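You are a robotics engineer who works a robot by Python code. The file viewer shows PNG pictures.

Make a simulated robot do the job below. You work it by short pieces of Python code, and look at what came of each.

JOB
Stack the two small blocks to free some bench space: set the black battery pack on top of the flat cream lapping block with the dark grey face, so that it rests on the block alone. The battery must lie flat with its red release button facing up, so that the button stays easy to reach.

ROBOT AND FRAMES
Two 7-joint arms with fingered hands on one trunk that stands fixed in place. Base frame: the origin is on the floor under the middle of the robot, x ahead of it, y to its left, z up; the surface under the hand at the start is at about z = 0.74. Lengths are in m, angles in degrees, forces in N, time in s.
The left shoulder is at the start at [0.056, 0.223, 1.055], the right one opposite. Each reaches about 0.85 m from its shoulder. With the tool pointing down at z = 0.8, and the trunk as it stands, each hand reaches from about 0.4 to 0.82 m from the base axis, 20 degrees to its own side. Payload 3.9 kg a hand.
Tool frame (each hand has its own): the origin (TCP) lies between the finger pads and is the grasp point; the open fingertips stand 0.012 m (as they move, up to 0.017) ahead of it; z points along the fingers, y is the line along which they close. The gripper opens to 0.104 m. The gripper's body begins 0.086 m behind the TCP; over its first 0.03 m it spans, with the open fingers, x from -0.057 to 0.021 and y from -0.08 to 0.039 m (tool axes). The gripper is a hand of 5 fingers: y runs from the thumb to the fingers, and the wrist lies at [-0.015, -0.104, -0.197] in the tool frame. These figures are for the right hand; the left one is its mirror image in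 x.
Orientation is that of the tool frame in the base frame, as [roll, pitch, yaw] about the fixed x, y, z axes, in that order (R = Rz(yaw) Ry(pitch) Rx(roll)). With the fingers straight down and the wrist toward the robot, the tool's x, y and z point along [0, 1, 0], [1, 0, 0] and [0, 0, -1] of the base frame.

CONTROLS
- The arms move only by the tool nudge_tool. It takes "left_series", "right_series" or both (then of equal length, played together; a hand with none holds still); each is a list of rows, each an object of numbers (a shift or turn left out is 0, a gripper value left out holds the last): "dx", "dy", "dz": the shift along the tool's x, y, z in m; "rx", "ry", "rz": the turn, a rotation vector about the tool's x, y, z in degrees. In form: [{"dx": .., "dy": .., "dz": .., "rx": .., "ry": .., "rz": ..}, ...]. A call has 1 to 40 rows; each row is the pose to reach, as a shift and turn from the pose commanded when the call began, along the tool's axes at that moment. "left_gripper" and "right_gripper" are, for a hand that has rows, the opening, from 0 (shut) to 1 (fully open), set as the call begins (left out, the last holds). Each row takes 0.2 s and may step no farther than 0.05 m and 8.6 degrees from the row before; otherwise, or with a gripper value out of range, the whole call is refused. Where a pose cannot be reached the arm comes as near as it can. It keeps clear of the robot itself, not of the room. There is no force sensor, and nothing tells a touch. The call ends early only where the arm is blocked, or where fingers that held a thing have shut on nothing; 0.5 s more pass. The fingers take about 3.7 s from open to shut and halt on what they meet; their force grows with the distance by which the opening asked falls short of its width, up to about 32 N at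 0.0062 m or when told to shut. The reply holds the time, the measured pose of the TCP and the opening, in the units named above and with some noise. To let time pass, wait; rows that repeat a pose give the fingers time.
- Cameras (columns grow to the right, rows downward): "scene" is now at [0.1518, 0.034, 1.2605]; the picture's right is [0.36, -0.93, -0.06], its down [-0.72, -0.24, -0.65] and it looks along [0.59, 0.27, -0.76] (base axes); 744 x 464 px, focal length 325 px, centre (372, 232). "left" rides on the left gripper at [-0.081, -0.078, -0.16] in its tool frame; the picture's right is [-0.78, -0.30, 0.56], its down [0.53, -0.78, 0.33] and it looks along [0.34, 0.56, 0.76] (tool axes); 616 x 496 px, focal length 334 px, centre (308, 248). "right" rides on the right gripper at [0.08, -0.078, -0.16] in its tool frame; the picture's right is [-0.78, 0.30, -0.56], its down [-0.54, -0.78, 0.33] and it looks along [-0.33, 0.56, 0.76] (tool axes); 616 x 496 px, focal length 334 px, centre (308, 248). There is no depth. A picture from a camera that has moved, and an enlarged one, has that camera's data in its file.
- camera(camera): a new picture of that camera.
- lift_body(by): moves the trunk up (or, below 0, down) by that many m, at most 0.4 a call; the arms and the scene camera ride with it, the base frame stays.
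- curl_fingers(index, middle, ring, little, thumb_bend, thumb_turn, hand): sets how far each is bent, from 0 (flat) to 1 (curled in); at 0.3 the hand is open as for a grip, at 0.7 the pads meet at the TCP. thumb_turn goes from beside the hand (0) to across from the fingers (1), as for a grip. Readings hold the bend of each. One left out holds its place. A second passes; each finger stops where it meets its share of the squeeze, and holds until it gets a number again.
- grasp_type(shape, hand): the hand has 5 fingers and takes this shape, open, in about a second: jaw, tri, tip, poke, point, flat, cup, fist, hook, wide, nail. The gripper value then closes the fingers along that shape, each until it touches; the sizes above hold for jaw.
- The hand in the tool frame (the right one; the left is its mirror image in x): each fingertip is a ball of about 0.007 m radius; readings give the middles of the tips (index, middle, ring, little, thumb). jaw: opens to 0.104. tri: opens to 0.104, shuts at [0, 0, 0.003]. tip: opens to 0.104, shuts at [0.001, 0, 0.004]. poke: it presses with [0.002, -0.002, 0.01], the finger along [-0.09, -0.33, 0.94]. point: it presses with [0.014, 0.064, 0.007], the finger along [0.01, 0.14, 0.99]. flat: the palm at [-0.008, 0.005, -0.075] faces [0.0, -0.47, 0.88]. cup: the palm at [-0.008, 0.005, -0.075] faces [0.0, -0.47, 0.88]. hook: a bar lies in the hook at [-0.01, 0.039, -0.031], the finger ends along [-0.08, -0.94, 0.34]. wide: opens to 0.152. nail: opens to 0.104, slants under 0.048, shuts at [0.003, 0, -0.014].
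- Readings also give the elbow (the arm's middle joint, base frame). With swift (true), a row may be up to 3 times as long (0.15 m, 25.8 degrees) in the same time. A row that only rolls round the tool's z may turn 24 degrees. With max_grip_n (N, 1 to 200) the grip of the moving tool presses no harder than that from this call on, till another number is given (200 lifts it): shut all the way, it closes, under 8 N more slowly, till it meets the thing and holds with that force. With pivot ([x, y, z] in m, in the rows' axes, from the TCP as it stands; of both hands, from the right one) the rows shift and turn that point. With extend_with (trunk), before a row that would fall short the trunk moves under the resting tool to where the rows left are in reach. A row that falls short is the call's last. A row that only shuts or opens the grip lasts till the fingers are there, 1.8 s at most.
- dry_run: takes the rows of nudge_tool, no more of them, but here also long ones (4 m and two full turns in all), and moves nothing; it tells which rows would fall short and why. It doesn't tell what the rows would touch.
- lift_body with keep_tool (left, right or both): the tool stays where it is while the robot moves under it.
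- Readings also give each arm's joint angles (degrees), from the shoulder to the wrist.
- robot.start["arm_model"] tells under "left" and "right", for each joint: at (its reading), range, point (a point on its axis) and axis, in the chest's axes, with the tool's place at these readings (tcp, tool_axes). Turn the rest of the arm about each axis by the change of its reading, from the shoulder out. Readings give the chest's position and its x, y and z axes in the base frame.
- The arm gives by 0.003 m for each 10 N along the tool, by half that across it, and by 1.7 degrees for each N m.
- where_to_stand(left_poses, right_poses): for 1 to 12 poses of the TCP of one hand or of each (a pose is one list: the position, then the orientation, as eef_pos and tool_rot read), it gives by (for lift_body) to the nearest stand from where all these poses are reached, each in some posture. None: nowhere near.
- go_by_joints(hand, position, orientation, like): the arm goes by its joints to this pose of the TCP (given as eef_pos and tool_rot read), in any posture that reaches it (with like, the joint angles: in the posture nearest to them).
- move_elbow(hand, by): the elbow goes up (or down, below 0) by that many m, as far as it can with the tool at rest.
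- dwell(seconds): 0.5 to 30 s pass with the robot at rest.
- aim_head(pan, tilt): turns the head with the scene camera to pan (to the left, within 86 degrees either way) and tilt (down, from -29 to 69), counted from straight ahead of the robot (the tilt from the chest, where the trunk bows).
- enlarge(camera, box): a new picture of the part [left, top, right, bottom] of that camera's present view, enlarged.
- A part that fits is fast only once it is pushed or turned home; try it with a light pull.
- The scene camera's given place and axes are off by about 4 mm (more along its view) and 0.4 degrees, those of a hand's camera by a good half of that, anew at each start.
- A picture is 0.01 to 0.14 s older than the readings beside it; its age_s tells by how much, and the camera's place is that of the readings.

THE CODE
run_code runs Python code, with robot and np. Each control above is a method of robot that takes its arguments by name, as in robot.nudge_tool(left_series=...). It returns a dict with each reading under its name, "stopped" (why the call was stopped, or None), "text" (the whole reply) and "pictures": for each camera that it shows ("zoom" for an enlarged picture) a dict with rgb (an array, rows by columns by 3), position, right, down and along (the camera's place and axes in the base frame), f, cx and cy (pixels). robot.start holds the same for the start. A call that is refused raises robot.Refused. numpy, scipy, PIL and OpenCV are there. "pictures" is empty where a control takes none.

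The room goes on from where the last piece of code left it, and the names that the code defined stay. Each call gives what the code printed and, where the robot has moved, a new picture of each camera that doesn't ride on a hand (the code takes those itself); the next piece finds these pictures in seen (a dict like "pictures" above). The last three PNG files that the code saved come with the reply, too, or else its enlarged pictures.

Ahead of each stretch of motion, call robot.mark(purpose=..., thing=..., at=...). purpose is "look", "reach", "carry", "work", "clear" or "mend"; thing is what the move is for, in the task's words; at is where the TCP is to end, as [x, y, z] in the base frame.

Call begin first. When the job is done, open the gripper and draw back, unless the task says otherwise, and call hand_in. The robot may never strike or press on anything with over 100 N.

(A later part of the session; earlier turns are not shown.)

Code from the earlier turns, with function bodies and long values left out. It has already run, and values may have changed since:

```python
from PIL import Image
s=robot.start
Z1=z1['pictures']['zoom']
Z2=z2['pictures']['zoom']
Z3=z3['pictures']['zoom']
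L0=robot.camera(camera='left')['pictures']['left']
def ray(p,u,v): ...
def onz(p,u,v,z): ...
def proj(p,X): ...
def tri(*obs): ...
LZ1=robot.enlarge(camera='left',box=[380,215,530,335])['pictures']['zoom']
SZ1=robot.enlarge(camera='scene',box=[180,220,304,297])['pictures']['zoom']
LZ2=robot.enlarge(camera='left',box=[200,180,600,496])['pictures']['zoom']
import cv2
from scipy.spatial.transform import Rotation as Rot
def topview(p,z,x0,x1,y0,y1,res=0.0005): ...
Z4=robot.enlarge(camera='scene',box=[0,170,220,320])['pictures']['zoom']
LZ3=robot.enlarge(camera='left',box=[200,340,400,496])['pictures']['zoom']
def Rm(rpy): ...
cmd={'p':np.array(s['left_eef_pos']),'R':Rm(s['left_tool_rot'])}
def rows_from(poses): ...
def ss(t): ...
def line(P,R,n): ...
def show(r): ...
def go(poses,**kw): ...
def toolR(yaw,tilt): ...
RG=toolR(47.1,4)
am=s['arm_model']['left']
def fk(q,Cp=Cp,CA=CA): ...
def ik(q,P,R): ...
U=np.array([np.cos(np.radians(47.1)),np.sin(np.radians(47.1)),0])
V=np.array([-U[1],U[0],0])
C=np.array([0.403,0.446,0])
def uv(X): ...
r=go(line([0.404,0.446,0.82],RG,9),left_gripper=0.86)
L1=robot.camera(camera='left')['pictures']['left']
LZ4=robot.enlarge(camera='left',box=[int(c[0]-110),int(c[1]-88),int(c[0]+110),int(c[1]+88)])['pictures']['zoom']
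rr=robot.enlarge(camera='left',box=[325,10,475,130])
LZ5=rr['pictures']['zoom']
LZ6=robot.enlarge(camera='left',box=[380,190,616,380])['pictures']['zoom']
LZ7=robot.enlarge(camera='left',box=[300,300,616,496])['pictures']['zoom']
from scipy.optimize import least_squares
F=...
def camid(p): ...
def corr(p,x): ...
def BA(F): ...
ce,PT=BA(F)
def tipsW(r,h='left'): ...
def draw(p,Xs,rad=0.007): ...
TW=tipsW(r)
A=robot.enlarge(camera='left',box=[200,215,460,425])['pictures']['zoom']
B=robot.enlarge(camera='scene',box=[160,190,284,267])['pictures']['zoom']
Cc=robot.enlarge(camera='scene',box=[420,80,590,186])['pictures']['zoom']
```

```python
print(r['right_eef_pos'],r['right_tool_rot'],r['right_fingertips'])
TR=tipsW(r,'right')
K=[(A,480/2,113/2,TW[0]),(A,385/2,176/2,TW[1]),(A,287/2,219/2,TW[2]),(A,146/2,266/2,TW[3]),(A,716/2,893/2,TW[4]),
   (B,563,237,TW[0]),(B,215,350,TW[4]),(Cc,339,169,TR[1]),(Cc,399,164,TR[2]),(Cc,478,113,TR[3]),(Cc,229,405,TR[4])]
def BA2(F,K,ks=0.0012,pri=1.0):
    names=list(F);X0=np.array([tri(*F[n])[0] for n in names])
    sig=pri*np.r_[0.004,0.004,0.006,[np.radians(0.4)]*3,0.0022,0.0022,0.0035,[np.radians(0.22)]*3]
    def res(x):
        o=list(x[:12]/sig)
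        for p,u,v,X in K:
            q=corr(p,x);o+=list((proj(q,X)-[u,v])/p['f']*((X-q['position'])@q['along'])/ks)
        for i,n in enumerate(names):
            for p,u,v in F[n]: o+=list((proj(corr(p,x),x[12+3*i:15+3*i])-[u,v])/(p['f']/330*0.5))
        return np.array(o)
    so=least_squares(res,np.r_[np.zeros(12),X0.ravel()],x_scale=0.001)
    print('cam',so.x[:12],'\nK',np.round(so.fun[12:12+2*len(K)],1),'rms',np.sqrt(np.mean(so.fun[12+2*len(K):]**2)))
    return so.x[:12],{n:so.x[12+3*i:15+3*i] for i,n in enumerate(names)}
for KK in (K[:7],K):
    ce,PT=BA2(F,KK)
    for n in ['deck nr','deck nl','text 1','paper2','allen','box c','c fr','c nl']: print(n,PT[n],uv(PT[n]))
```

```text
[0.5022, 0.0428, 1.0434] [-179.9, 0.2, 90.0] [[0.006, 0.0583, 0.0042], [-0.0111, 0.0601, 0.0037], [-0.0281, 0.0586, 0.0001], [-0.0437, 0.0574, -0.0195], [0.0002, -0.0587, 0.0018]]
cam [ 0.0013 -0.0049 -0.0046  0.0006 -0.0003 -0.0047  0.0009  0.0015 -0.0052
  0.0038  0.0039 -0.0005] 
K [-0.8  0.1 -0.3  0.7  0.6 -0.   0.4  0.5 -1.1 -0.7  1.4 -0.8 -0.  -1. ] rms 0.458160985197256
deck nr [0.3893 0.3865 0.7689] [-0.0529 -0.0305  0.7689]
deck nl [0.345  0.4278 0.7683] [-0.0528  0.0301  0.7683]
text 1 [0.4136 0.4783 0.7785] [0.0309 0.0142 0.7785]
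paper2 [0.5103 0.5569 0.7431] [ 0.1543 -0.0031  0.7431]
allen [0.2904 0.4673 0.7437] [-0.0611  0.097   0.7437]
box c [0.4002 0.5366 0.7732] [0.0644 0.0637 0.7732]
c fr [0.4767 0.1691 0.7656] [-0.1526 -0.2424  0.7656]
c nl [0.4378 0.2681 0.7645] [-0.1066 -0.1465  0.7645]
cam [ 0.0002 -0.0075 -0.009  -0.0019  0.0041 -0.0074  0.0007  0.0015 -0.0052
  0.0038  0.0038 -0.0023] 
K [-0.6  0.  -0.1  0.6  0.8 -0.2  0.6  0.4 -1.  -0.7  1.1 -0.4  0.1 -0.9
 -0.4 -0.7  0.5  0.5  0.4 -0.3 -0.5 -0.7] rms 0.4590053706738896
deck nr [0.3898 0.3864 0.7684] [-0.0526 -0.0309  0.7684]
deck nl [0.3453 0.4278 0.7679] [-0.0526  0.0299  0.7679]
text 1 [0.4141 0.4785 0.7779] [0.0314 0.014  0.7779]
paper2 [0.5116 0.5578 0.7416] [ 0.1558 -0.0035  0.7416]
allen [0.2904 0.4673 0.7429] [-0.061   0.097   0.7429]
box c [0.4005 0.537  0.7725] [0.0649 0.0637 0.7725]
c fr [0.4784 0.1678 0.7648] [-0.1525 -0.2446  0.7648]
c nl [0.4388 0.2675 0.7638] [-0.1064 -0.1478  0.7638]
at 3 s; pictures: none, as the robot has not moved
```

```python
for n in PT: print(n,PT[n],uv(PT[n]))
def boxdraw(p,c,yaw,L,W,z0,z1,im=None,col=(0,255,255)):
    im=p['rgb'].copy() if im is None else im;q=corr(p,ce)
    a=np.radians(yaw);u=np.array([np.cos(a),np.sin(a),0]);v=np.array([-u[1],u[0],0])
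    cs=[[proj(q,np.array([c[0],c[1],z])+u*L/2*i+v*W/2*j) for i,j in((1,1),(1,-1),(-1,-1),(-1,1))] for z in(z0,z1)]
    f=lambda x:tuple(int(round(k)) for k in x)
    for k in range(4):
        for l in(0,1): cv2.line(im,f(cs[l][k]),f(cs[l][(k+1)%4]),col,1)
        cv2.line(im,f(cs[0][k]),f(cs[1][k]),col,1)
    return im
BC=C-0.0065*U-0.0004*V
ims=[boxdraw(p,BC,47.1,0.103,0.070,0.741,0.767) for p in(LZ1,LZ4,SZ1)]
Image.fromarray(np.hstack(ims[:2])).save('a.png');Image.fromarray(ims[2]).save('b.png')
KC=np.mean([PT[k] for k in PT if k[:2] in('s ','c ')],0)
dd=PT['c fl']+PT['c nl']-PT['c fr']-PT['c nr']+PT['s fl']+PT['s nl']-PT['s fr']-PT['s nr'];ky=np.degrees(np.arctan2(dd[1],dd[0]));print(BC,KC,ky)
Image.fromarray(np.hstack([boxdraw(LZ5,KC,ky,0.09,0.07,0.741,0.763)[:464],boxdraw(Z2,KC,ky,0.09,0.07,0.741,0.763)])).save('c.png')
```

```text
btn fr [0.384  0.4115 0.7741] [-0.0382 -0.0096  0.7741]
btn nr [0.3772 0.4042 0.7742] [-0.0481 -0.0095  0.7742]
btn nl [0.3642 0.4165 0.7738] [-0.048   0.0083  0.7738]
btn fl [0.3709 0.4235 0.7741] [-0.0383  0.0082  0.7741]
deck nr [0.3898 0.3864 0.7684] [-0.0526 -0.0309  0.7684]
deck nl [0.3453 0.4278 0.7679] [-0.0526  0.0299  0.7679]
latch r [0.3976 0.4183 0.7796] [-0.024  -0.0148  0.7796]
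latch l [0.3766 0.4374 0.7803] [-0.0243  0.0135  0.7803]
text 1 [0.4141 0.4785 0.7779] [0.0314 0.014  0.7779]
plier tip [0.4106 0.3669 0.7453] [-0.0528 -0.0594  0.7453]
pivot [0.3741 0.3755 0.7498] [-0.0713 -0.0268  0.7498]
allen [0.2904 0.4673 0.7429] [-0.061   0.097   0.7429]
bearing [0.3117 0.4924 0.7497] [-0.0282  0.0985  0.7497]
box c [0.4005 0.537  0.7725] [0.0649 0.0637 0.7725]
vial [0.4355 0.5341 0.8217] [0.0867 0.0362 0.8217]
paper1 [0.5478 0.5443 0.7408] [ 0.1706 -0.0391  0.7408]
paper2 [0.5116 0.5578 0.7416] [ 0.1558 -0.0035  0.7416]
paper3 [0.5159 0.5394 0.7412] [ 0.1453 -0.0192  0.7412]
s fr [0.4699 0.1739 0.7662] [-0.1538 -0.2343  0.7662]
s nr [0.4239 0.1887 0.7668] [-0.1743 -0.1905  0.7668]
s fl [0.4933 0.2466 0.7653] [-0.0846 -0.2019  0.7653]
s nl [0.447  0.2612 0.7656] [-0.1054 -0.158   0.7656]
c fr [0.4784 0.1678 0.7648] [-0.1525 -0.2446  0.7648]
c nr [0.4135 0.1884 0.765 ] [-0.1816 -0.183   0.765 ]
c fl [0.5036 0.2472 0.7636] [-0.0772 -0.209   0.7636]
c nl [0.4388 0.2675 0.7638] [-0.1064 -0.1478  0.7638]
[0.3989 0.441  0.    ] [0.4586 0.2177 0.7651] 72.27077074051628
at 3 s; pictures: a.png, b.png, c.png
```

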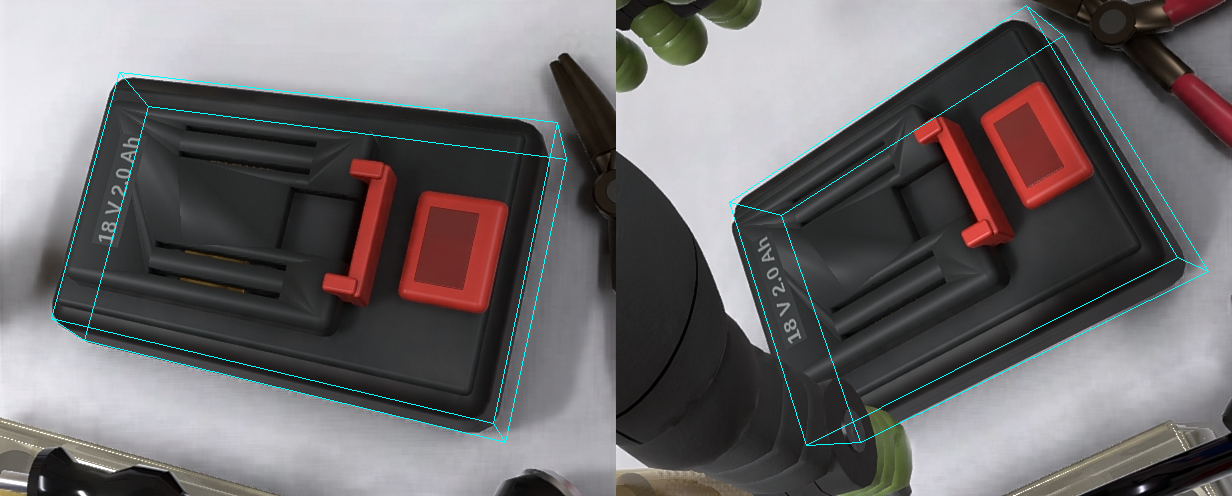

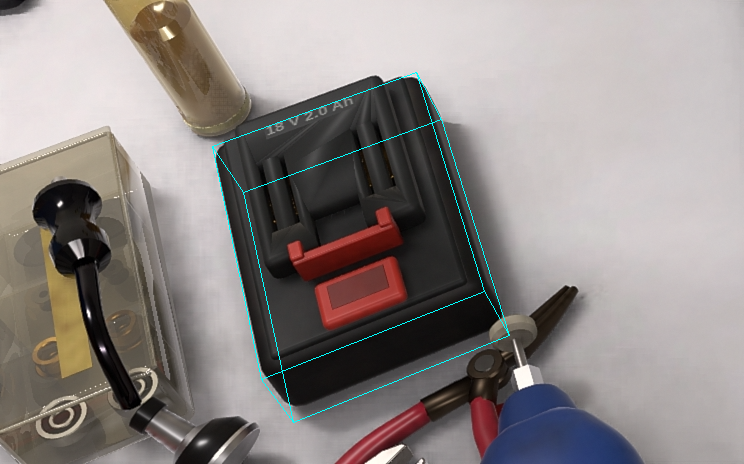

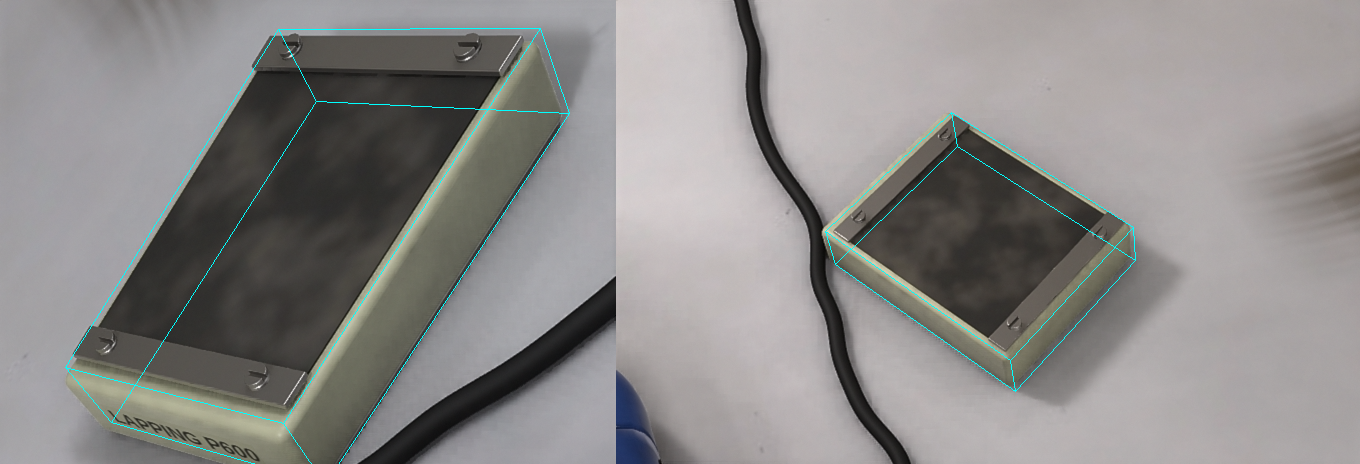

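```python
G=BC-0.003*U+[0,0,0.7585]
d=robot.dry_run(left_series=rows_from([(G,RG)]));print(d['text'],list(d))
print(G, G+RG.apply(np.array(r['left_fingertips'])))
print([uv(x) for x in G+RG.apply(np.array(r['left_fingertips']))])
print('can',tri((corr(LZ3,ce),100,241),(corr(Z4,ce),272,105)))
print('wrist',G+RG.apply([0.015,-0.104,-0.197]))
print(fk(r['left_joint angles'],np.array(r['chest position']),np.array(r['chest axes']).T)[0][-1], fk(am['at'])[0][-1])
```

```text
every row is in reach
left fingertips at the last pose, as now bent (base frame): [[0.43, 0.398, 0.757], [0.442, 0.411, 0.758], [0.453, 0.422, 0.764], [0.459, 0.435, 0.78], [0.357, 0.474, 0.759]] ['stopped', 'text', 'every row is in reach', 'left fingertips at the last pose, as now bent (base frame)', 'pictures']
[0.3968 0.4388 0.7585] [[0.4313 0.3986 0.7543]
 [0.4428 0.4118 0.7556]
 [0.4534 0.4215 0.7604]
 [0.4604 0.4355 0.7761]
 [0.3576 0.4746 0.7562]]
[array([-0.0154, -0.053 ,  0.7543]), array([ 0.002 , -0.0524,  0.7556]), array([ 0.0163, -0.0536,  0.7604]), array([ 0.0314, -0.0492,  0.7761]), array([-0.0099,  0.0527,  0.7562])]
can (array([0.3234, 0.5972, 0.9331]), [array([-0.,  2.]), array([ 0.7, -0.5])])
wrist [0.3215 0.5105 0.9561]
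[0.4022 0.4437 0.8263] [0.353  0.5087 0.9475]
at 3 s; pictures: scene
```

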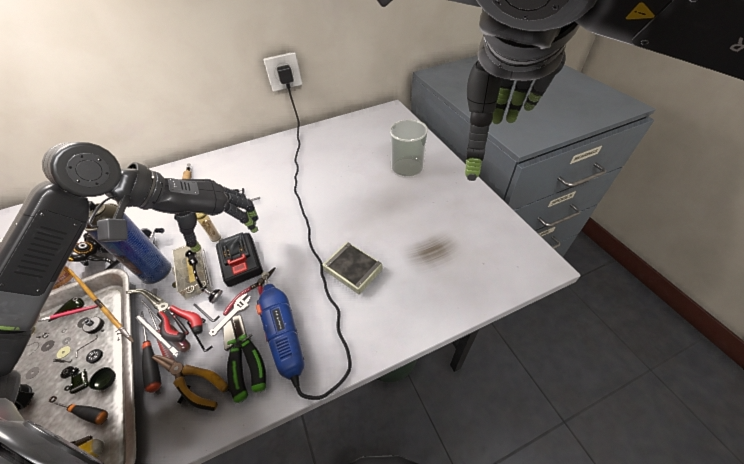

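```python
cmd['p']=np.array([0.403,0.4455,0.823])
Wz=robot.enlarge(camera='scene',box=[0,125,220,262])['pictures']['zoom']
pts,ax,T=fk(r['left_joint angles'],np.array(r['chest position']),np.array(r['chest axes']).T)
pts=pts+np.array(r['left_eef_pos'])-pts[-1]
print(pts,ax)
im=Wz['rgb'].copy();q=corr(Wz,ce)
def circ(c,a,R,n=40):
    e1=np.cross(a,[0.3,0.1,1]);e1/=np.linalg.norm(e1);e2=np.cross(a,e1)
    return np.array([c+R*(np.cos(t)*e1+np.sin(t)*e2) for t in np.linspace(0,2*np.pi,n)])
for h,col in((0.04,(0,255,255)),(0,(255,255,0)),(-0.04,(255,0,0))):
    cv2.polylines(im,[np.array([proj(q,X) for X in circ(pts[5]+ax[5]*h,ax[5],0.035)]).astype(np.int32)],True,col,1)
Image.fromarray(im).save('a.png');Image.fromarray(Wz['rgb']).save('b.png')
ims=[]
for p in(LZ3,Z4):
    im=p['rgb'].copy();q=corr(p,ce)
    for z,R_ in((0.741,0.03),(0.90,0.03),(0.933,0.007)):
        cv2.polylines(im,[np.array([proj(q,X) for X in circ(np.array([0.3234,0.5972,z]),np.array([0,0,1.]),R_)]).astype(np.int32)],True,(0,255,255),1)
    ims.append(im[:464])
Image.fromarray(np.hstack(ims)).save('c.png')
```

```text
[[0.057  0.1556 1.0515]
 [0.057  0.2251 1.0516]
 [0.0491 0.3101 1.0029]
 [0.0491 0.5136 0.8952]
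 [0.1405 0.5269 0.9302]
 [0.3251 0.5171 1.0203]
 [0.3518 0.4968 0.9767]
 [0.4022 0.4453 0.8229]] [[ 0.     -1.     -0.0001]
 [ 0.987  -0.     -0.1606]
 [ 0.0805 -0.8652  0.4949]
 [ 0.3765 -0.4334 -0.8189]
 [-0.8977  0.048  -0.438 ]
 [-0.2002 -0.9299  0.3085]
 [-0.4843  0.3677  0.794 ]]
at 3 s; pictures: a.png, b.png, c.png
```

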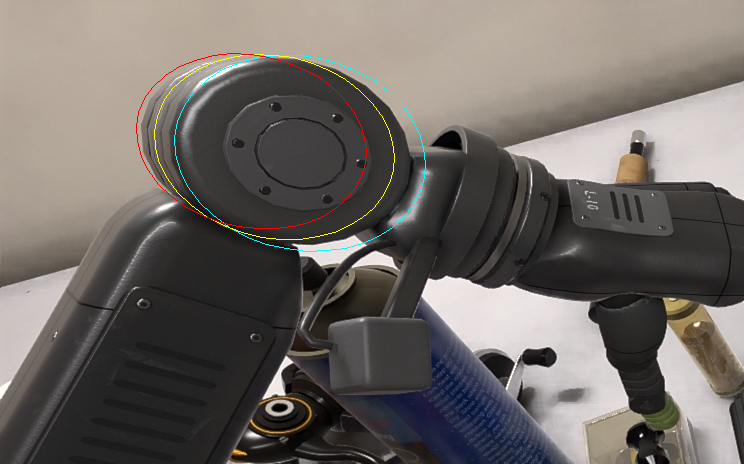

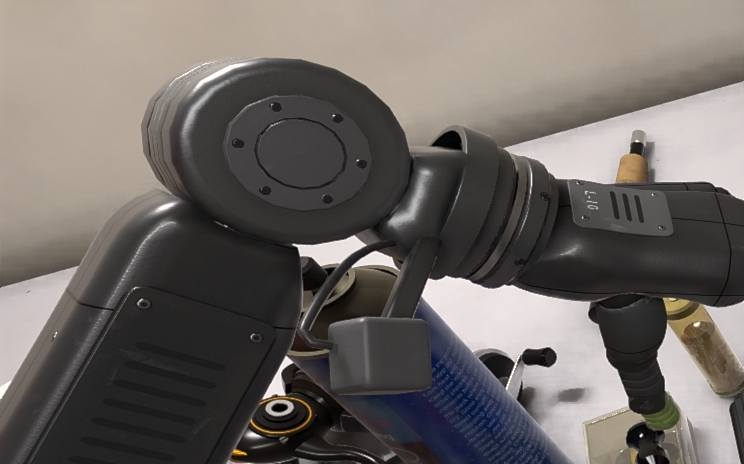

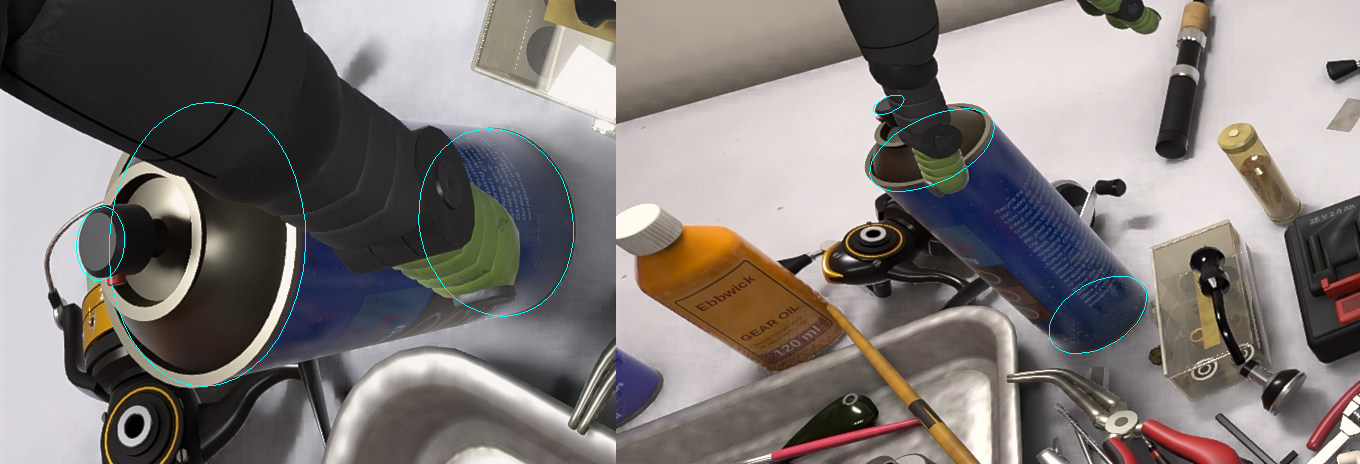

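```python
print('box near corner',uv(onz(corr(LZ7,ce),310,291,0.7725)),'shaft',uv(onz(corr(LZ7,ce),270,337,0.776)))
RG=toolR(47.1,7)
G=BC-0.002*U-0.001*V+[0,0,0.758]
robot.mark(purpose='reach',thing='black battery pack',at=[float(x) for x in G])
n=7;P0=cmd['p'].copy();R0_=cmd['R'];rv=(R0_.inv()*RG).as_rotvec();poses=[]
for i in range(1,n+1):
    a=ss(min(1,i/4));b=ss(i/n)
    poses.append((P0+(G-P0)*[a,a,b],R0_*Rot.from_rotvec(rv*a)))
r=go(poses,left_gripper=0.8)
def pics(box=(130,170,330,295)):
    global Lc,Sc
    Lc=robot.camera(camera='left')['pictures']['left'];Sc=robot.enlarge(camera='scene',box=list(box))['pictures']['zoom']
    Image.fromarray(Lc['rgb']).resize((1232,992),Image.LANCZOS).save('a.png');Image.fromarray(Sc['rgb']).save('b.png')
pics((120,200,320,325))
```

```text
box near corner [-0.0421  0.0637  0.7725] shaft [-0.0268  0.0704  0.776 ]
stopped None
time 4.7
left_eef_pos [0.398, 0.4389, 0.758]
left_tool_rot [179.8, -7.1, 47.3]
left_width 0.0844
left_bend [0.38, 0.38, 0.38, 0.38, 0.37, 0.98]
left_fingertips [[-0.0056, 0.0494, 0.0042], [0.0105, 0.0485, 0.0036], [0.0269, 0.0491, -0.0002], [0.0432, 0.0497, -0.0155], [-0.0001, -0.0495, 0.0027]]
left_joint angles [-5.5, 52.6, 28.2, 111.0, 77.7, -77.4, -42.9]
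left_elbow [0.0253, 0.4911, 0.8654]
chest position [0.0187, 0.0028, 1.0608]
at 5 s; pictures: scene, a.png, b.png
```

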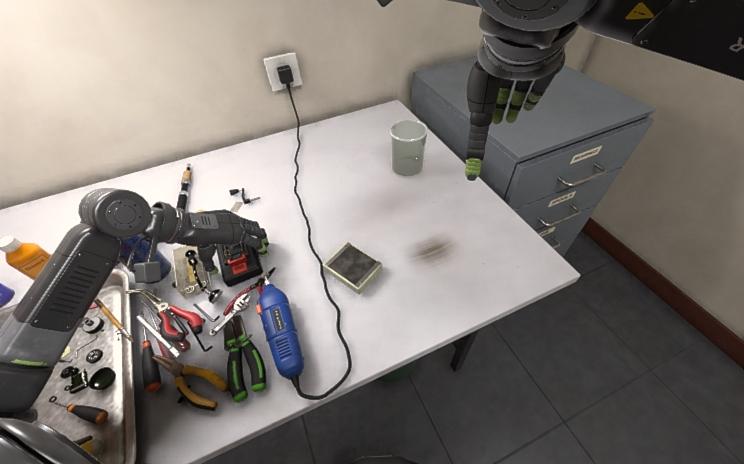

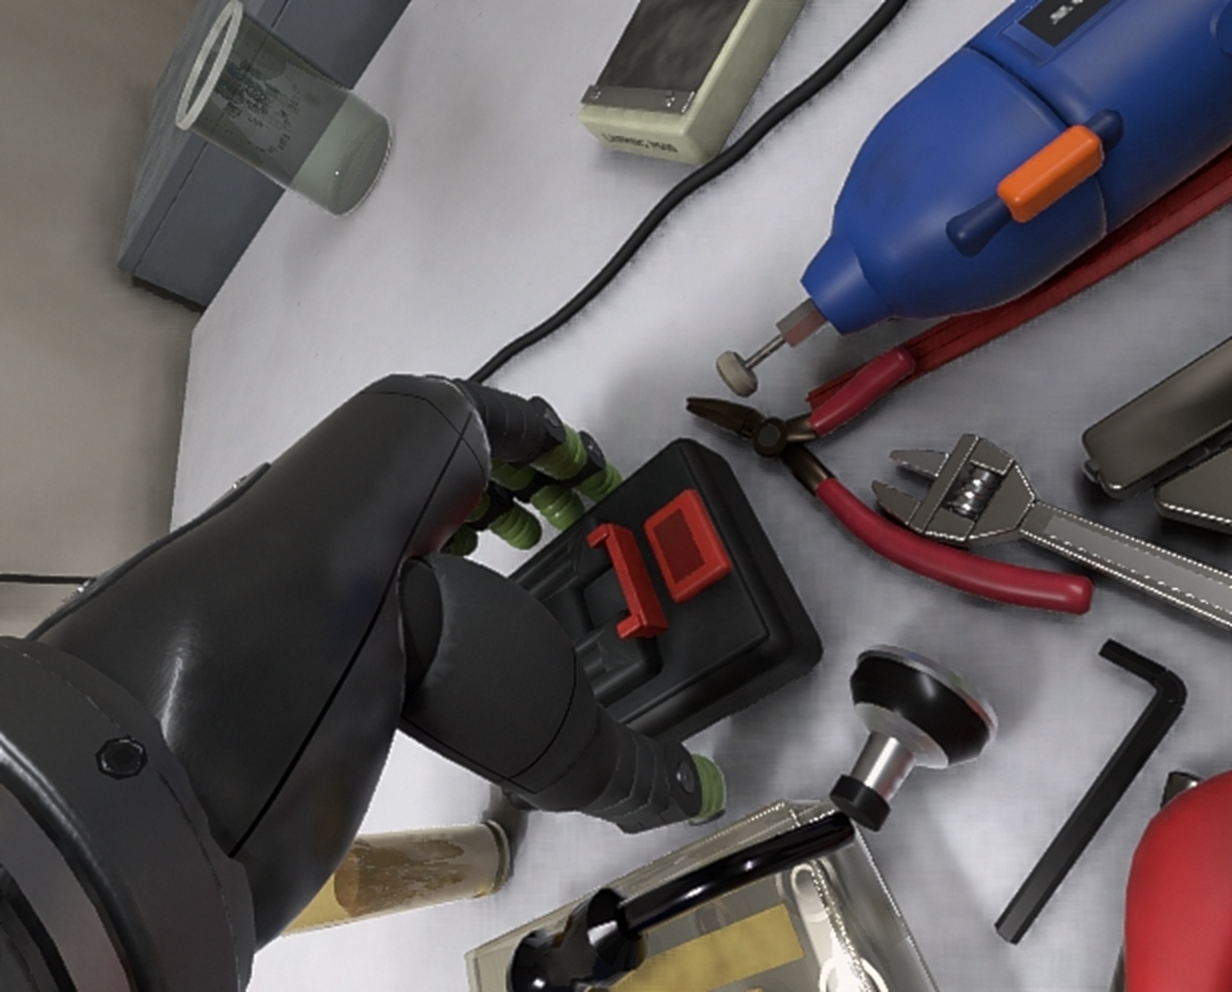

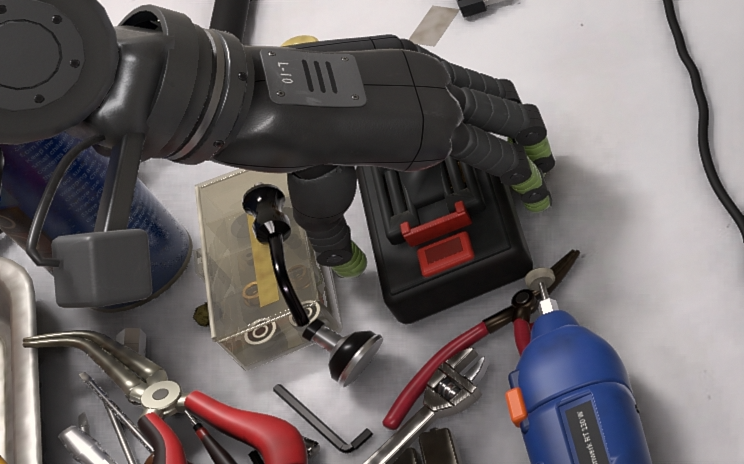

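```python
L2=Lc
robot.mark(purpose='reach',thing='black battery pack',at=[float(x) for x in G])
r=go([(G,RG)],left_gripper=0,max_grip_n=22)
pics((120,200,320,325))
```

```text
stopped None
time 6.1
left_eef_pos [0.3979, 0.439, 0.7581]
left_tool_rot [179.8, -7.1, 47.3]
left_width 0.0678
left_bend [0.46, 0.46, 0.46, 0.5, 0.43, 0.99]
left_fingertips [[-0.0054, 0.0375, 0.0045], [0.0115, 0.0387, 0.0034], [0.0282, 0.0383, 0.0001], [0.0434, 0.0358, -0.0114], [-0.0018, -0.043, 0.0021]]
left_joint angles [-5.5, 52.6, 28.2, 111.0, 77.7, -77.4, -42.9]
left_elbow [0.0253, 0.4911, 0.8654]
chest position [0.0185, 0.0028, 1.0608]
at 6 s; pictures: scene, a.png, b.png
```

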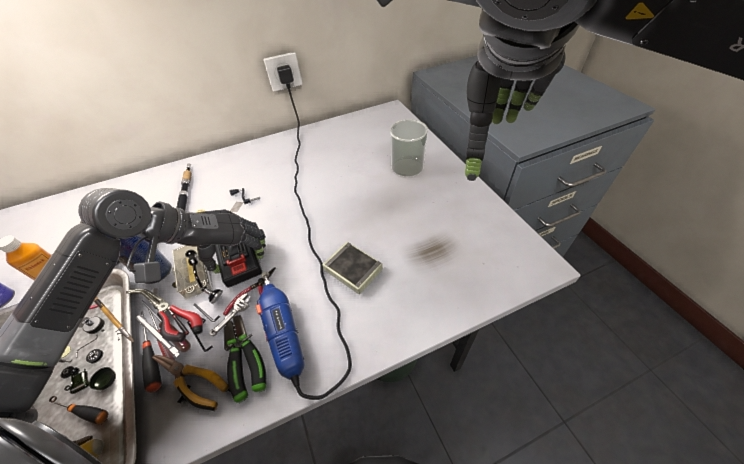

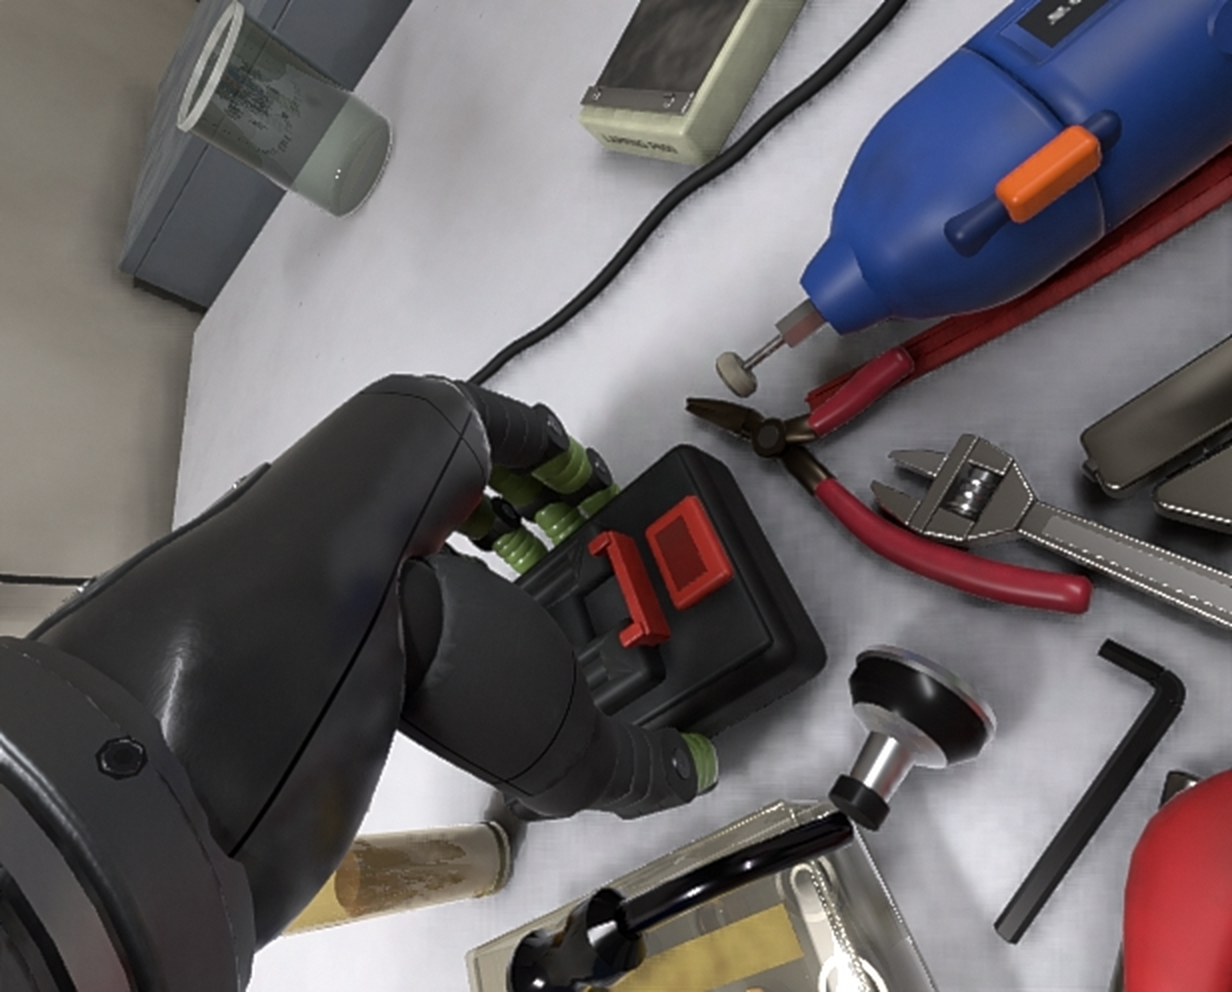

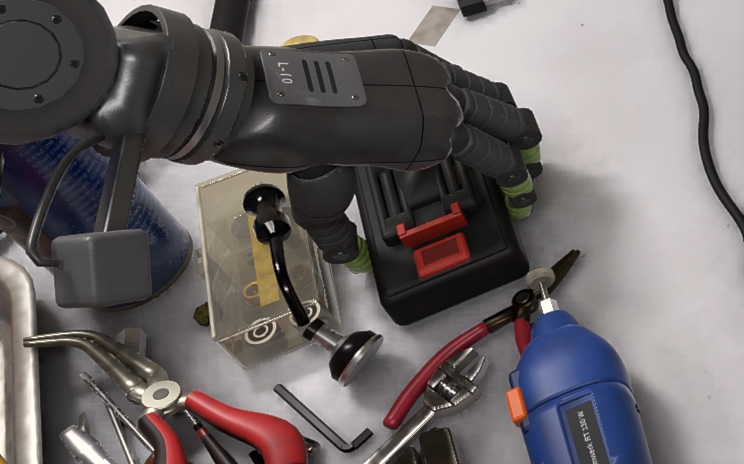

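```python
L3=Lc;rg=r
BCg=BC+0.0015*V+[0,0,0.741]
b_tool=RG.inv().apply(BCg-G);print(b_tool)
RP=toolR(ky,7)
PL=np.array([KC[0],KC[1],0.765])-RP.apply(b_tool);print('place',PL)
PRE=PL+[0,0,0.022]
ctrl=np.array([G,G+[0,0,0.07],G+[0,0,0.105],PRE+[0,0,0.045],PRE+[0,0,0.03],PRE])
from math import comb
ts=np.linspace(0,1,400);Bz=sum(comb(5,k)*((1-ts)**(5-k)*ts**k)[:,None]*ctrl[k] for k in range(6))
sl=np.r_[0,np.cumsum(np.linalg.norm(np.diff(Bz,axis=0),axis=1))]
n=16;carry=[]
for i in range(1,n+1):
    P=np.array([np.interp(ss(i/n)*sl[-1],sl,Bz[:,k]) for k in range(3)]);f=(P[1]-G[1])/(PRE[1]-G[1])
    carry.append((P,toolR(47.1+f*(ky-47.1),7)))
q=r['left_joint angles']
for P,R in carry+[(PL,RP)]:
    q=ik(q,P,R);pts,_,_=fk(q);print(P,np.round(q),pts[3],pts[4])
print(robot.dry_run(left_series=rows_from(carry+[(PL,RP)]))['text'])
```

```text
[-0.0001 -0.0025  0.0171]
place [0.4603 0.215  0.782 ]
[0.3982 0.4388 0.7614] [ -5.  53.  28. 110.  78. -78. -43.] [0.0269 0.4909 0.8672] [0.1218 0.5064 0.8898]
[0.3983 0.4387 0.771 ] [ -5.  54.  28. 111.  79. -78. -42.] [0.0288 0.4935 0.8707] [0.1233 0.5082 0.8956]
[0.3986 0.4375 0.7859] [ -4.  55.  29. 112.  80. -80. -40.] [0.0322 0.4975 0.8763] [0.126  0.5107 0.9045]
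[0.4002 0.4319 0.8043] [ -3.  57.  30. 113.  80. -81. -37.] [0.0377 0.5024 0.8832] [0.1306 0.512  0.9157]
[0.4042 0.4174 0.8212] [ -1.  58.  28. 116.  79. -81. -31.] [0.0457 0.5072 0.8905] [0.1376 0.5099 0.9267]
[0.4103 0.3955 0.8327] [  3.  60.  24. 120.  77. -80. -23.] [0.0562 0.5115 0.8978] [0.147  0.5043 0.936 ]
[0.4173 0.3699 0.8393] [  7.  62.  18. 123.  74. -79. -13.] [0.0699 0.5152 0.9053] [0.159  0.4967 0.9438]
[0.4248 0.3429 0.8427] [ 14.  63.   9. 126.  69. -79.  -4.] [0.0882 0.5164 0.9104] [0.1743 0.4865 0.9487]
[0.4324 0.3158 0.8436] [ 22.  61.  -1. 128.  64. -81.   5.] [0.1119 0.5109 0.9066] [0.1932 0.4715 0.9465]
[0.4397 0.2894 0.8426] [ 30.  57.  -9. 130.  58. -86.  12.] [0.1381 0.498  0.8948] [0.2137 0.4514 0.938 ]
[0.4465 0.265  0.8397] [ 35.  53. -15. 131.  52. -90.  17.] [0.1624 0.4814 0.8819] [0.2327 0.4295 0.9281]
[0.4525 0.2434 0.8349] [ 39.  48. -20. 131.  46. -93.  22.] [0.182  0.4642 0.8707] [0.248  0.4084 0.9186]
[0.4572 0.2262 0.8276] [ 40.  45. -24. 130.  42. -95.  25.] [0.1948 0.4495 0.8614] [0.2582 0.3909 0.9095]
[0.4599 0.2166 0.8168] [ 40.  43. -26. 130.  38. -95.  26.] [0.1975 0.4413 0.8543] [0.2608 0.3812 0.9007]
[0.4603 0.215  0.8074] [ 39.  43. -27. 129.  37. -94.  26.] [0.1935 0.4405 0.8506] [0.258  0.38   0.8948]
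[0.4603 0.215  0.804 ] [ 38.  43. -27. 129.  36. -93.  26.] [0.1916 0.4406 0.8496] [0.2567 0.3802 0.8929]
[0.4603 0.215  0.782 ] [ 35.  43. -28. 128.  34. -90.  26.] [0.1797 0.4415 0.8431] [0.2481 0.3809 0.8806]
every row is in reach
left fingertips at the last pose, as now bent (base frame): [[0.495, 0.198, 0.778], [0.501, 0.213, 0.781], [0.506, 0.229, 0.786], [0.507, 0.243, 0.799], [0.419, 0.227, 0.779]]
at 6 s; pictures: scene
```

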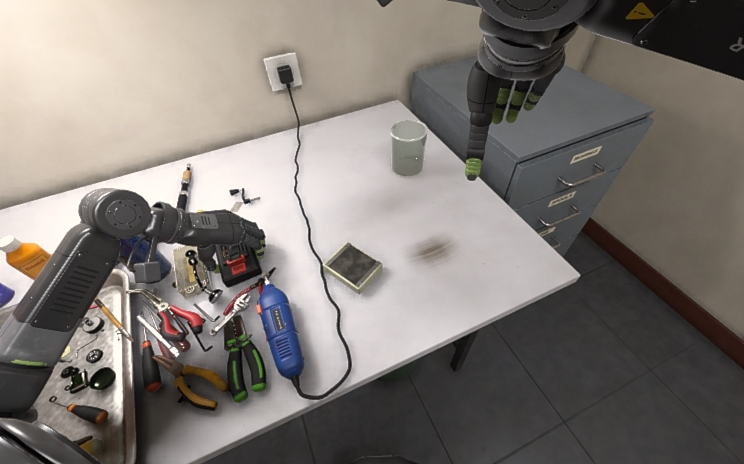

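```python
robot.mark(purpose='carry',thing='black battery pack',at=[float(x) for x in PL])
r=go(carry)
pics((270,195,440,301))
```

```text
stopped None
time 9.7
left_eef_pos [0.4603, 0.2141, 0.8053]
left_tool_rot [-179.9, -6.9, 71.9]
left_width 0.0667
left_bend [0.46, 0.46, 0.46, 0.5, 0.43, 1.0]
left_fingertips [[-0.0054, 0.0375, 0.0045], [0.0111, 0.0388, 0.0044], [0.0282, 0.0383, 0.0001], [0.0436, 0.035, -0.0118], [0.0005, -0.0436, 0.0034]]
left_joint angles [39.2, 43.7, -28.0, 129.8, 37.1, -93.3, 26.9]
left_elbow [0.1928, 0.4407, 0.8532]
chest position [0.0201, 0.001, 1.0609]
at 10 s; pictures: scene, a.png, b.png
```

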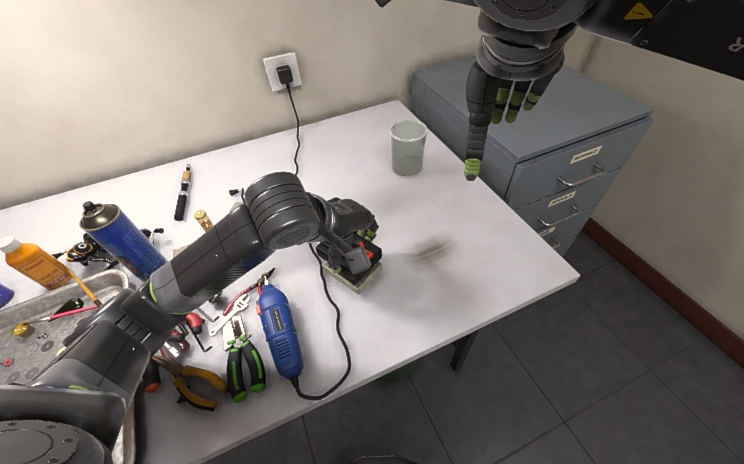

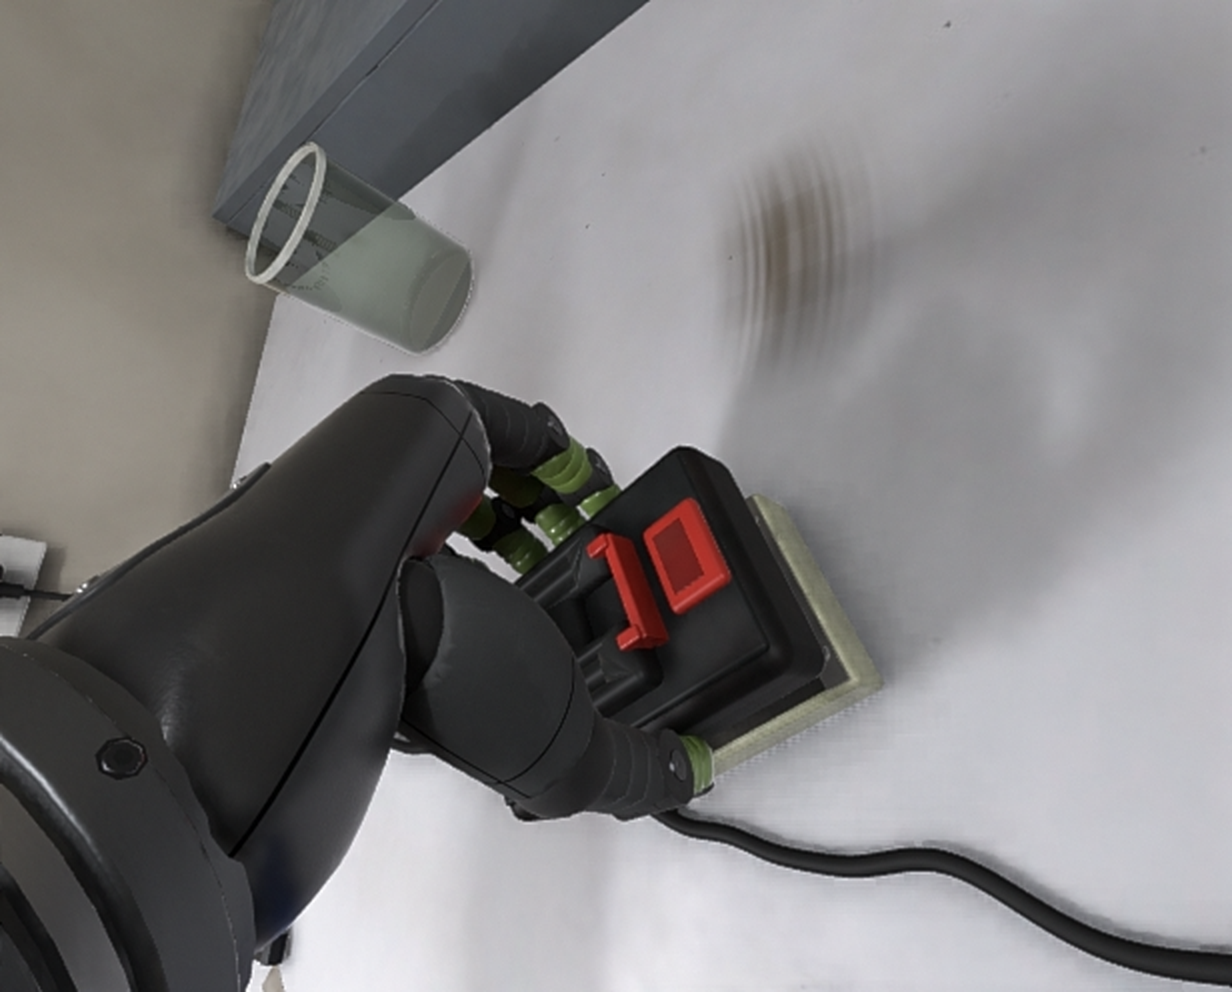

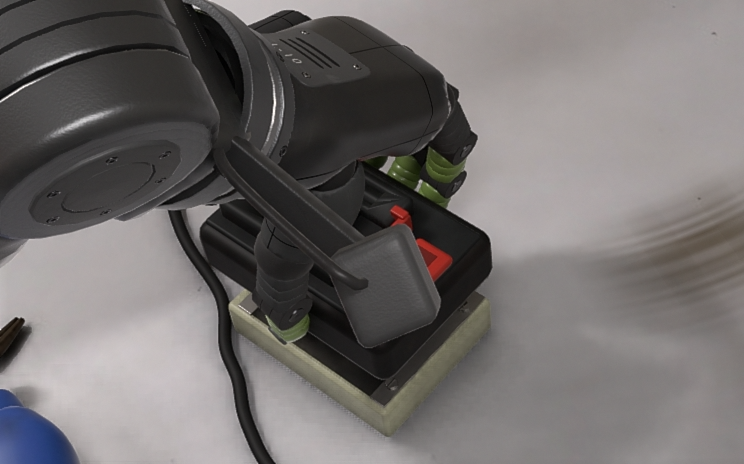

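```python
LZ8=robot.enlarge(camera='left',box=[250,210,470,400])['pictures']['zoom']
Pm=np.array(r['left_eef_pos']);Rm_=Rm(r['left_tool_rot']);bb=Pm+Rm_.apply(b_tool);print(bb,KC)
ims=[]
for p in(LZ8,Sc):
    im=boxdraw(p,KC,ky,0.09,0.07,0.741,0.762)
    im=boxdraw(p,bb,71.9,0.102,0.069,bb[2],bb[2]+0.026,im,(255,255,0));ims.append(im[:464])
Image.fromarray(np.hstack(ims)).save('a.png');Image.fromarray(LZ8['rgb']).save('b.png')
F2={k:list(v) for k,v in F.items()}
F2['s fl'].append((L2,597/2,96/2));F2['s nl'].append((L2,671/2,99/2));F2['pivot'].append((L2,768/2,437/2));F2['allen'].append((L2,1007/2,938/2));F2['plier tip'].append((L2,688/2,404/2))
F2['deck nl'].append((L2,767/2,637/2))
ce2,PT2=BA2(F2,K)
for n in ['deck nr','deck nl','allen','paper3','s fl','s nl','s fr','s nr','c fr','c nl']: print(n,PT2[n])
```

```text
[0.4585 0.2168 0.7883] [0.4586 0.2177 0.7651]
cam [-0.0002 -0.0081 -0.0092 -0.0031  0.0045 -0.0064  0.0008  0.0018 -0.005
  0.0044  0.0038 -0.0023] 
K [-0.7 -0.1 -0.1  0.5  0.7 -0.3  0.5  0.3 -1.1 -0.8  1.2 -0.3  0.3 -0.7
 -0.3 -0.7  0.5  0.5  0.5 -0.3 -0.4 -0.6] rms 0.4877851790324371
deck nr [0.3897 0.3865 0.7686]
deck nl [0.345  0.4278 0.7697]
allen [0.2904 0.4673 0.744 ]
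paper3 [0.5158 0.5393 0.7414]
s fl [0.4935 0.2467 0.7648]
s nl [0.4467 0.2612 0.7656]
s fr [0.4698 0.1741 0.7662]
s nr [0.4238 0.1889 0.7668]
c fr [0.4782 0.1679 0.7648]
c nl [0.4387 0.2677 0.7638]
at 10 s; pictures: a.png, b.png
```

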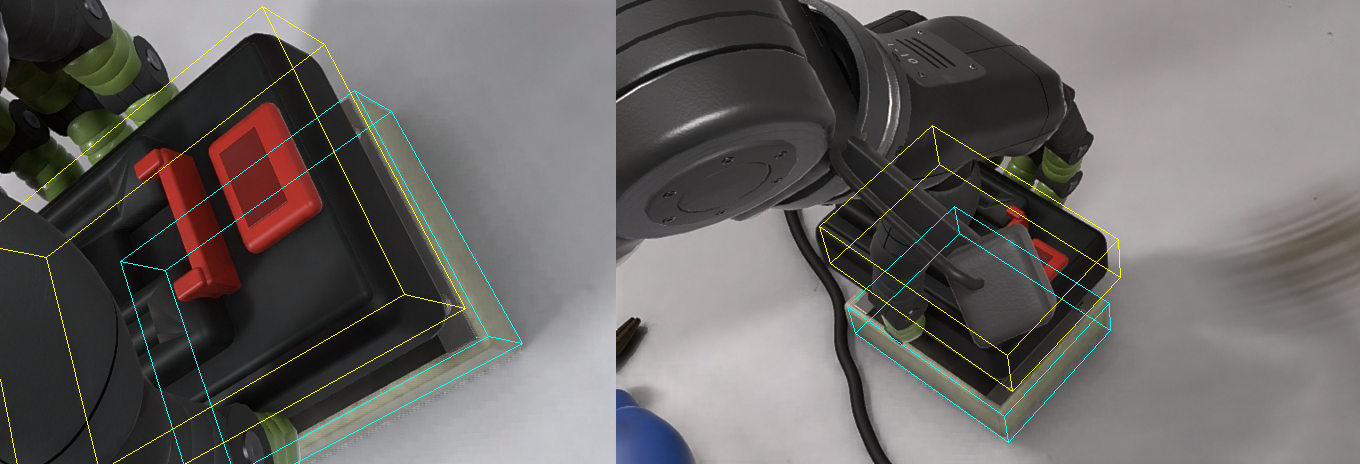

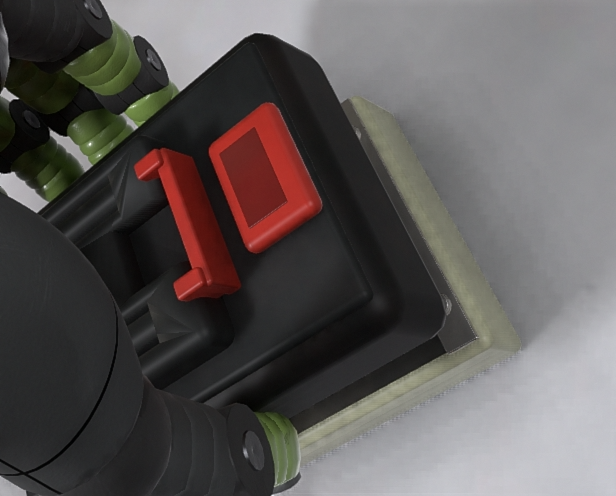

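```python
PL2=np.array([0.4601,0.2146,0.7798])
robot.mark(purpose='carry',thing='black battery pack',at=[float(x) for x in PL2])
r=go(line(PL2,RP,5))
LZ9=robot.enlarge(camera='left',box=[250,210,470,400])['pictures']['zoom']
Sc=robot.enlarge(camera='scene',box=[292,222,416,299])['pictures']['zoom']
RZ=robot.enlarge(camera='right',box=[0,250,160,379])['pictures']['zoom']
Image.fromarray(np.hstack([LZ8['rgb'],LZ9['rgb']])).save('a.png');Image.fromarray(Sc['rgb']).save('b.png');Image.fromarray(RZ['rgb']).save('c.png')
```

```text
stopped None
time 10.9
left_eef_pos [0.4594, 0.2148, 0.7817]
left_tool_rot [179.8, -6.8, 72.5]
left_width 0.0666
left_bend [0.46, 0.46, 0.46, 0.5, 0.44, 0.99]
left_fingertips [[-0.0054, 0.0375, 0.0045], [0.0116, 0.0379, 0.0037], [0.0276, 0.0381, 0.0001], [0.0436, 0.035, -0.0118], [0.0005, -0.0436, 0.0034]]
left_joint angles [35.9, 43.9, -28.8, 128.9, 34.1, -89.8, 27.0]
left_elbow [0.1818, 0.4423, 0.8475]
chest position [0.0199, 0.001, 1.0609]
at 11 s; pictures: scene, a.png, b.png, c.png
```

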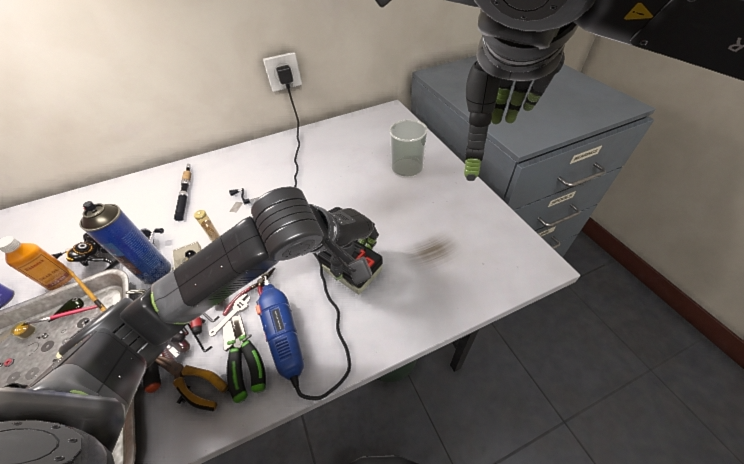

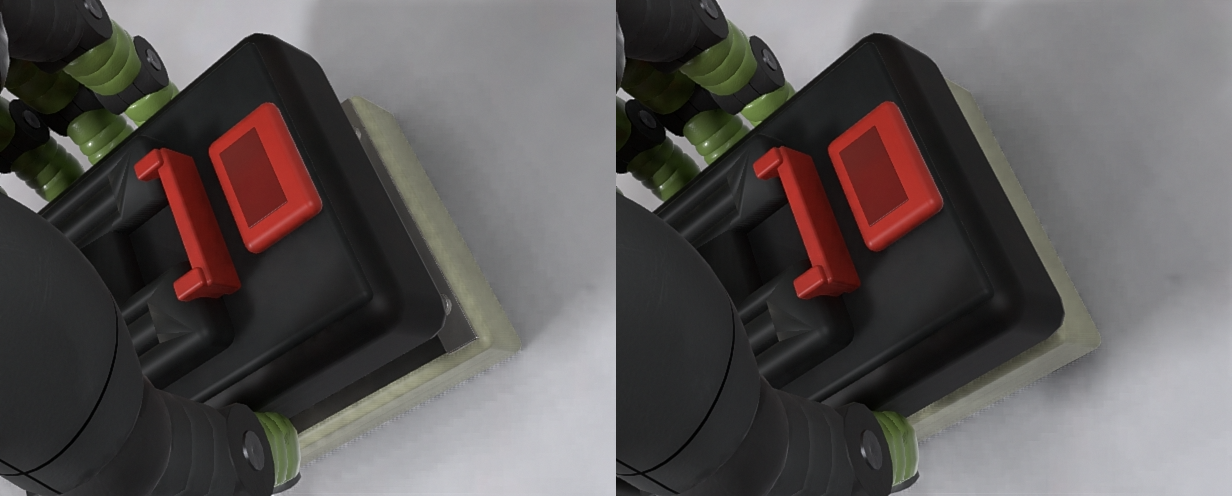

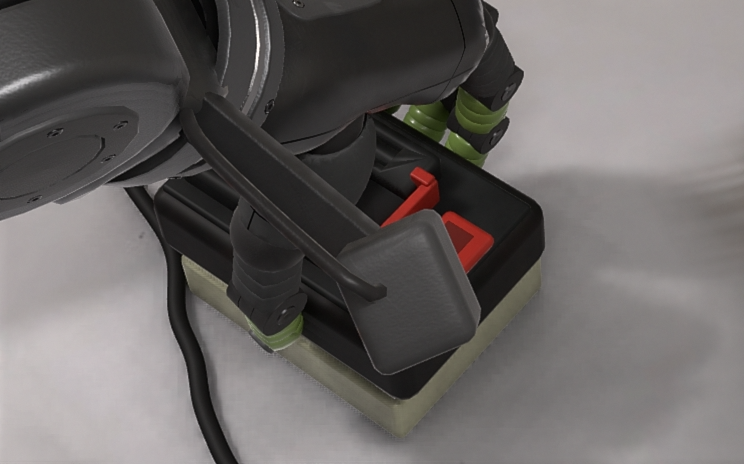

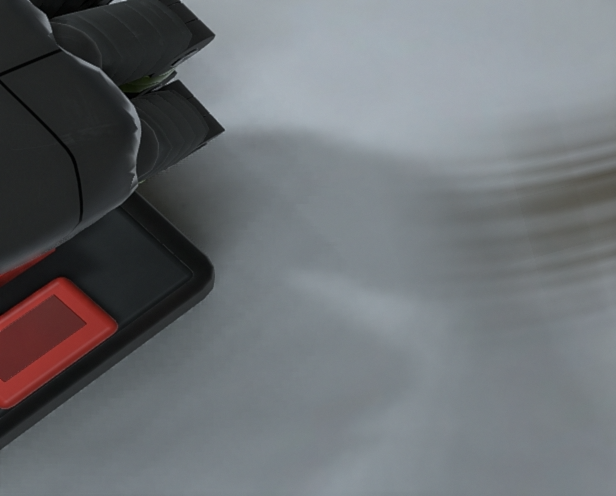

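```python
END=np.array([0.45,0.30,0.93])
robot.mark(purpose='clear',thing='black battery pack',at=[float(x) for x in END])
r=go([(PL2,RP)],left_gripper=1.0)
if r['left_width']>0.09 and not r['stopped']:
    c=[PL2,PL2+[0,0,0.12],END];n=8
    r=go([((1-t)**2*c[0]+2*t*(1-t)*c[1]+t*t*c[2],RP) for t in [ss(i/n) for i in range(1,n+1)]])
pics((292,222,416,299))
Zf=robot.enlarge(camera='scene',box=[100,150,420,420])['pictures']['zoom']
Image.fromarray(np.vstack([Z3['rgb'],Zf['rgb']])).save('c.png')
```

```text
stopped None
time 12.7
left_eef_pos [0.4603, 0.2141, 0.7797]
left_tool_rot [180.0, -6.8, 72.5]
left_width 0.0977
left_bend [0.3, 0.3, 0.3, 0.32, 0.35, 0.97]
left_fingertips [[-0.0062, 0.0583, 0.0028], [0.0113, 0.0593, 0.0045], [0.0275, 0.0598, 0.0013], [0.0435, 0.0549, -0.0182], [0.0, -0.0601, 0.0011]]
left_joint angles [35.7, 43.9, -28.9, 128.8, 34.1, -89.6, 26.9]
left_elbow [0.1799, 0.4429, 0.8503]
chest position [0.0197, 0.0008, 1.0609]
stopped None
time 14.7
left_eef_pos [0.4492, 0.2993, 0.9313]
left_tool_rot [179.8, -6.8, 72.5]
left_width 0.0977
left_bend [0.3, 0.3, 0.3, 0.31, 0.35, 0.97]
left_fingertips [[-0.0062, 0.0583, 0.0028], [0.0113, 0.0593, 0.0045], [0.0275, 0.0598, 0.0013], [0.0428, 0.0555, -0.0191], [0.0, -0.0601, 0.0011]]
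left_joint angles [53.1, 59.5, -16.1, 127.7, 64.7, -98.4, 23.2]
left_elbow [0.1899, 0.5012, 0.9471]
chest position [0.0184, 0.0017, 1.0597]
at 15 s; pictures: scene, a.png, b.png, c.png
```

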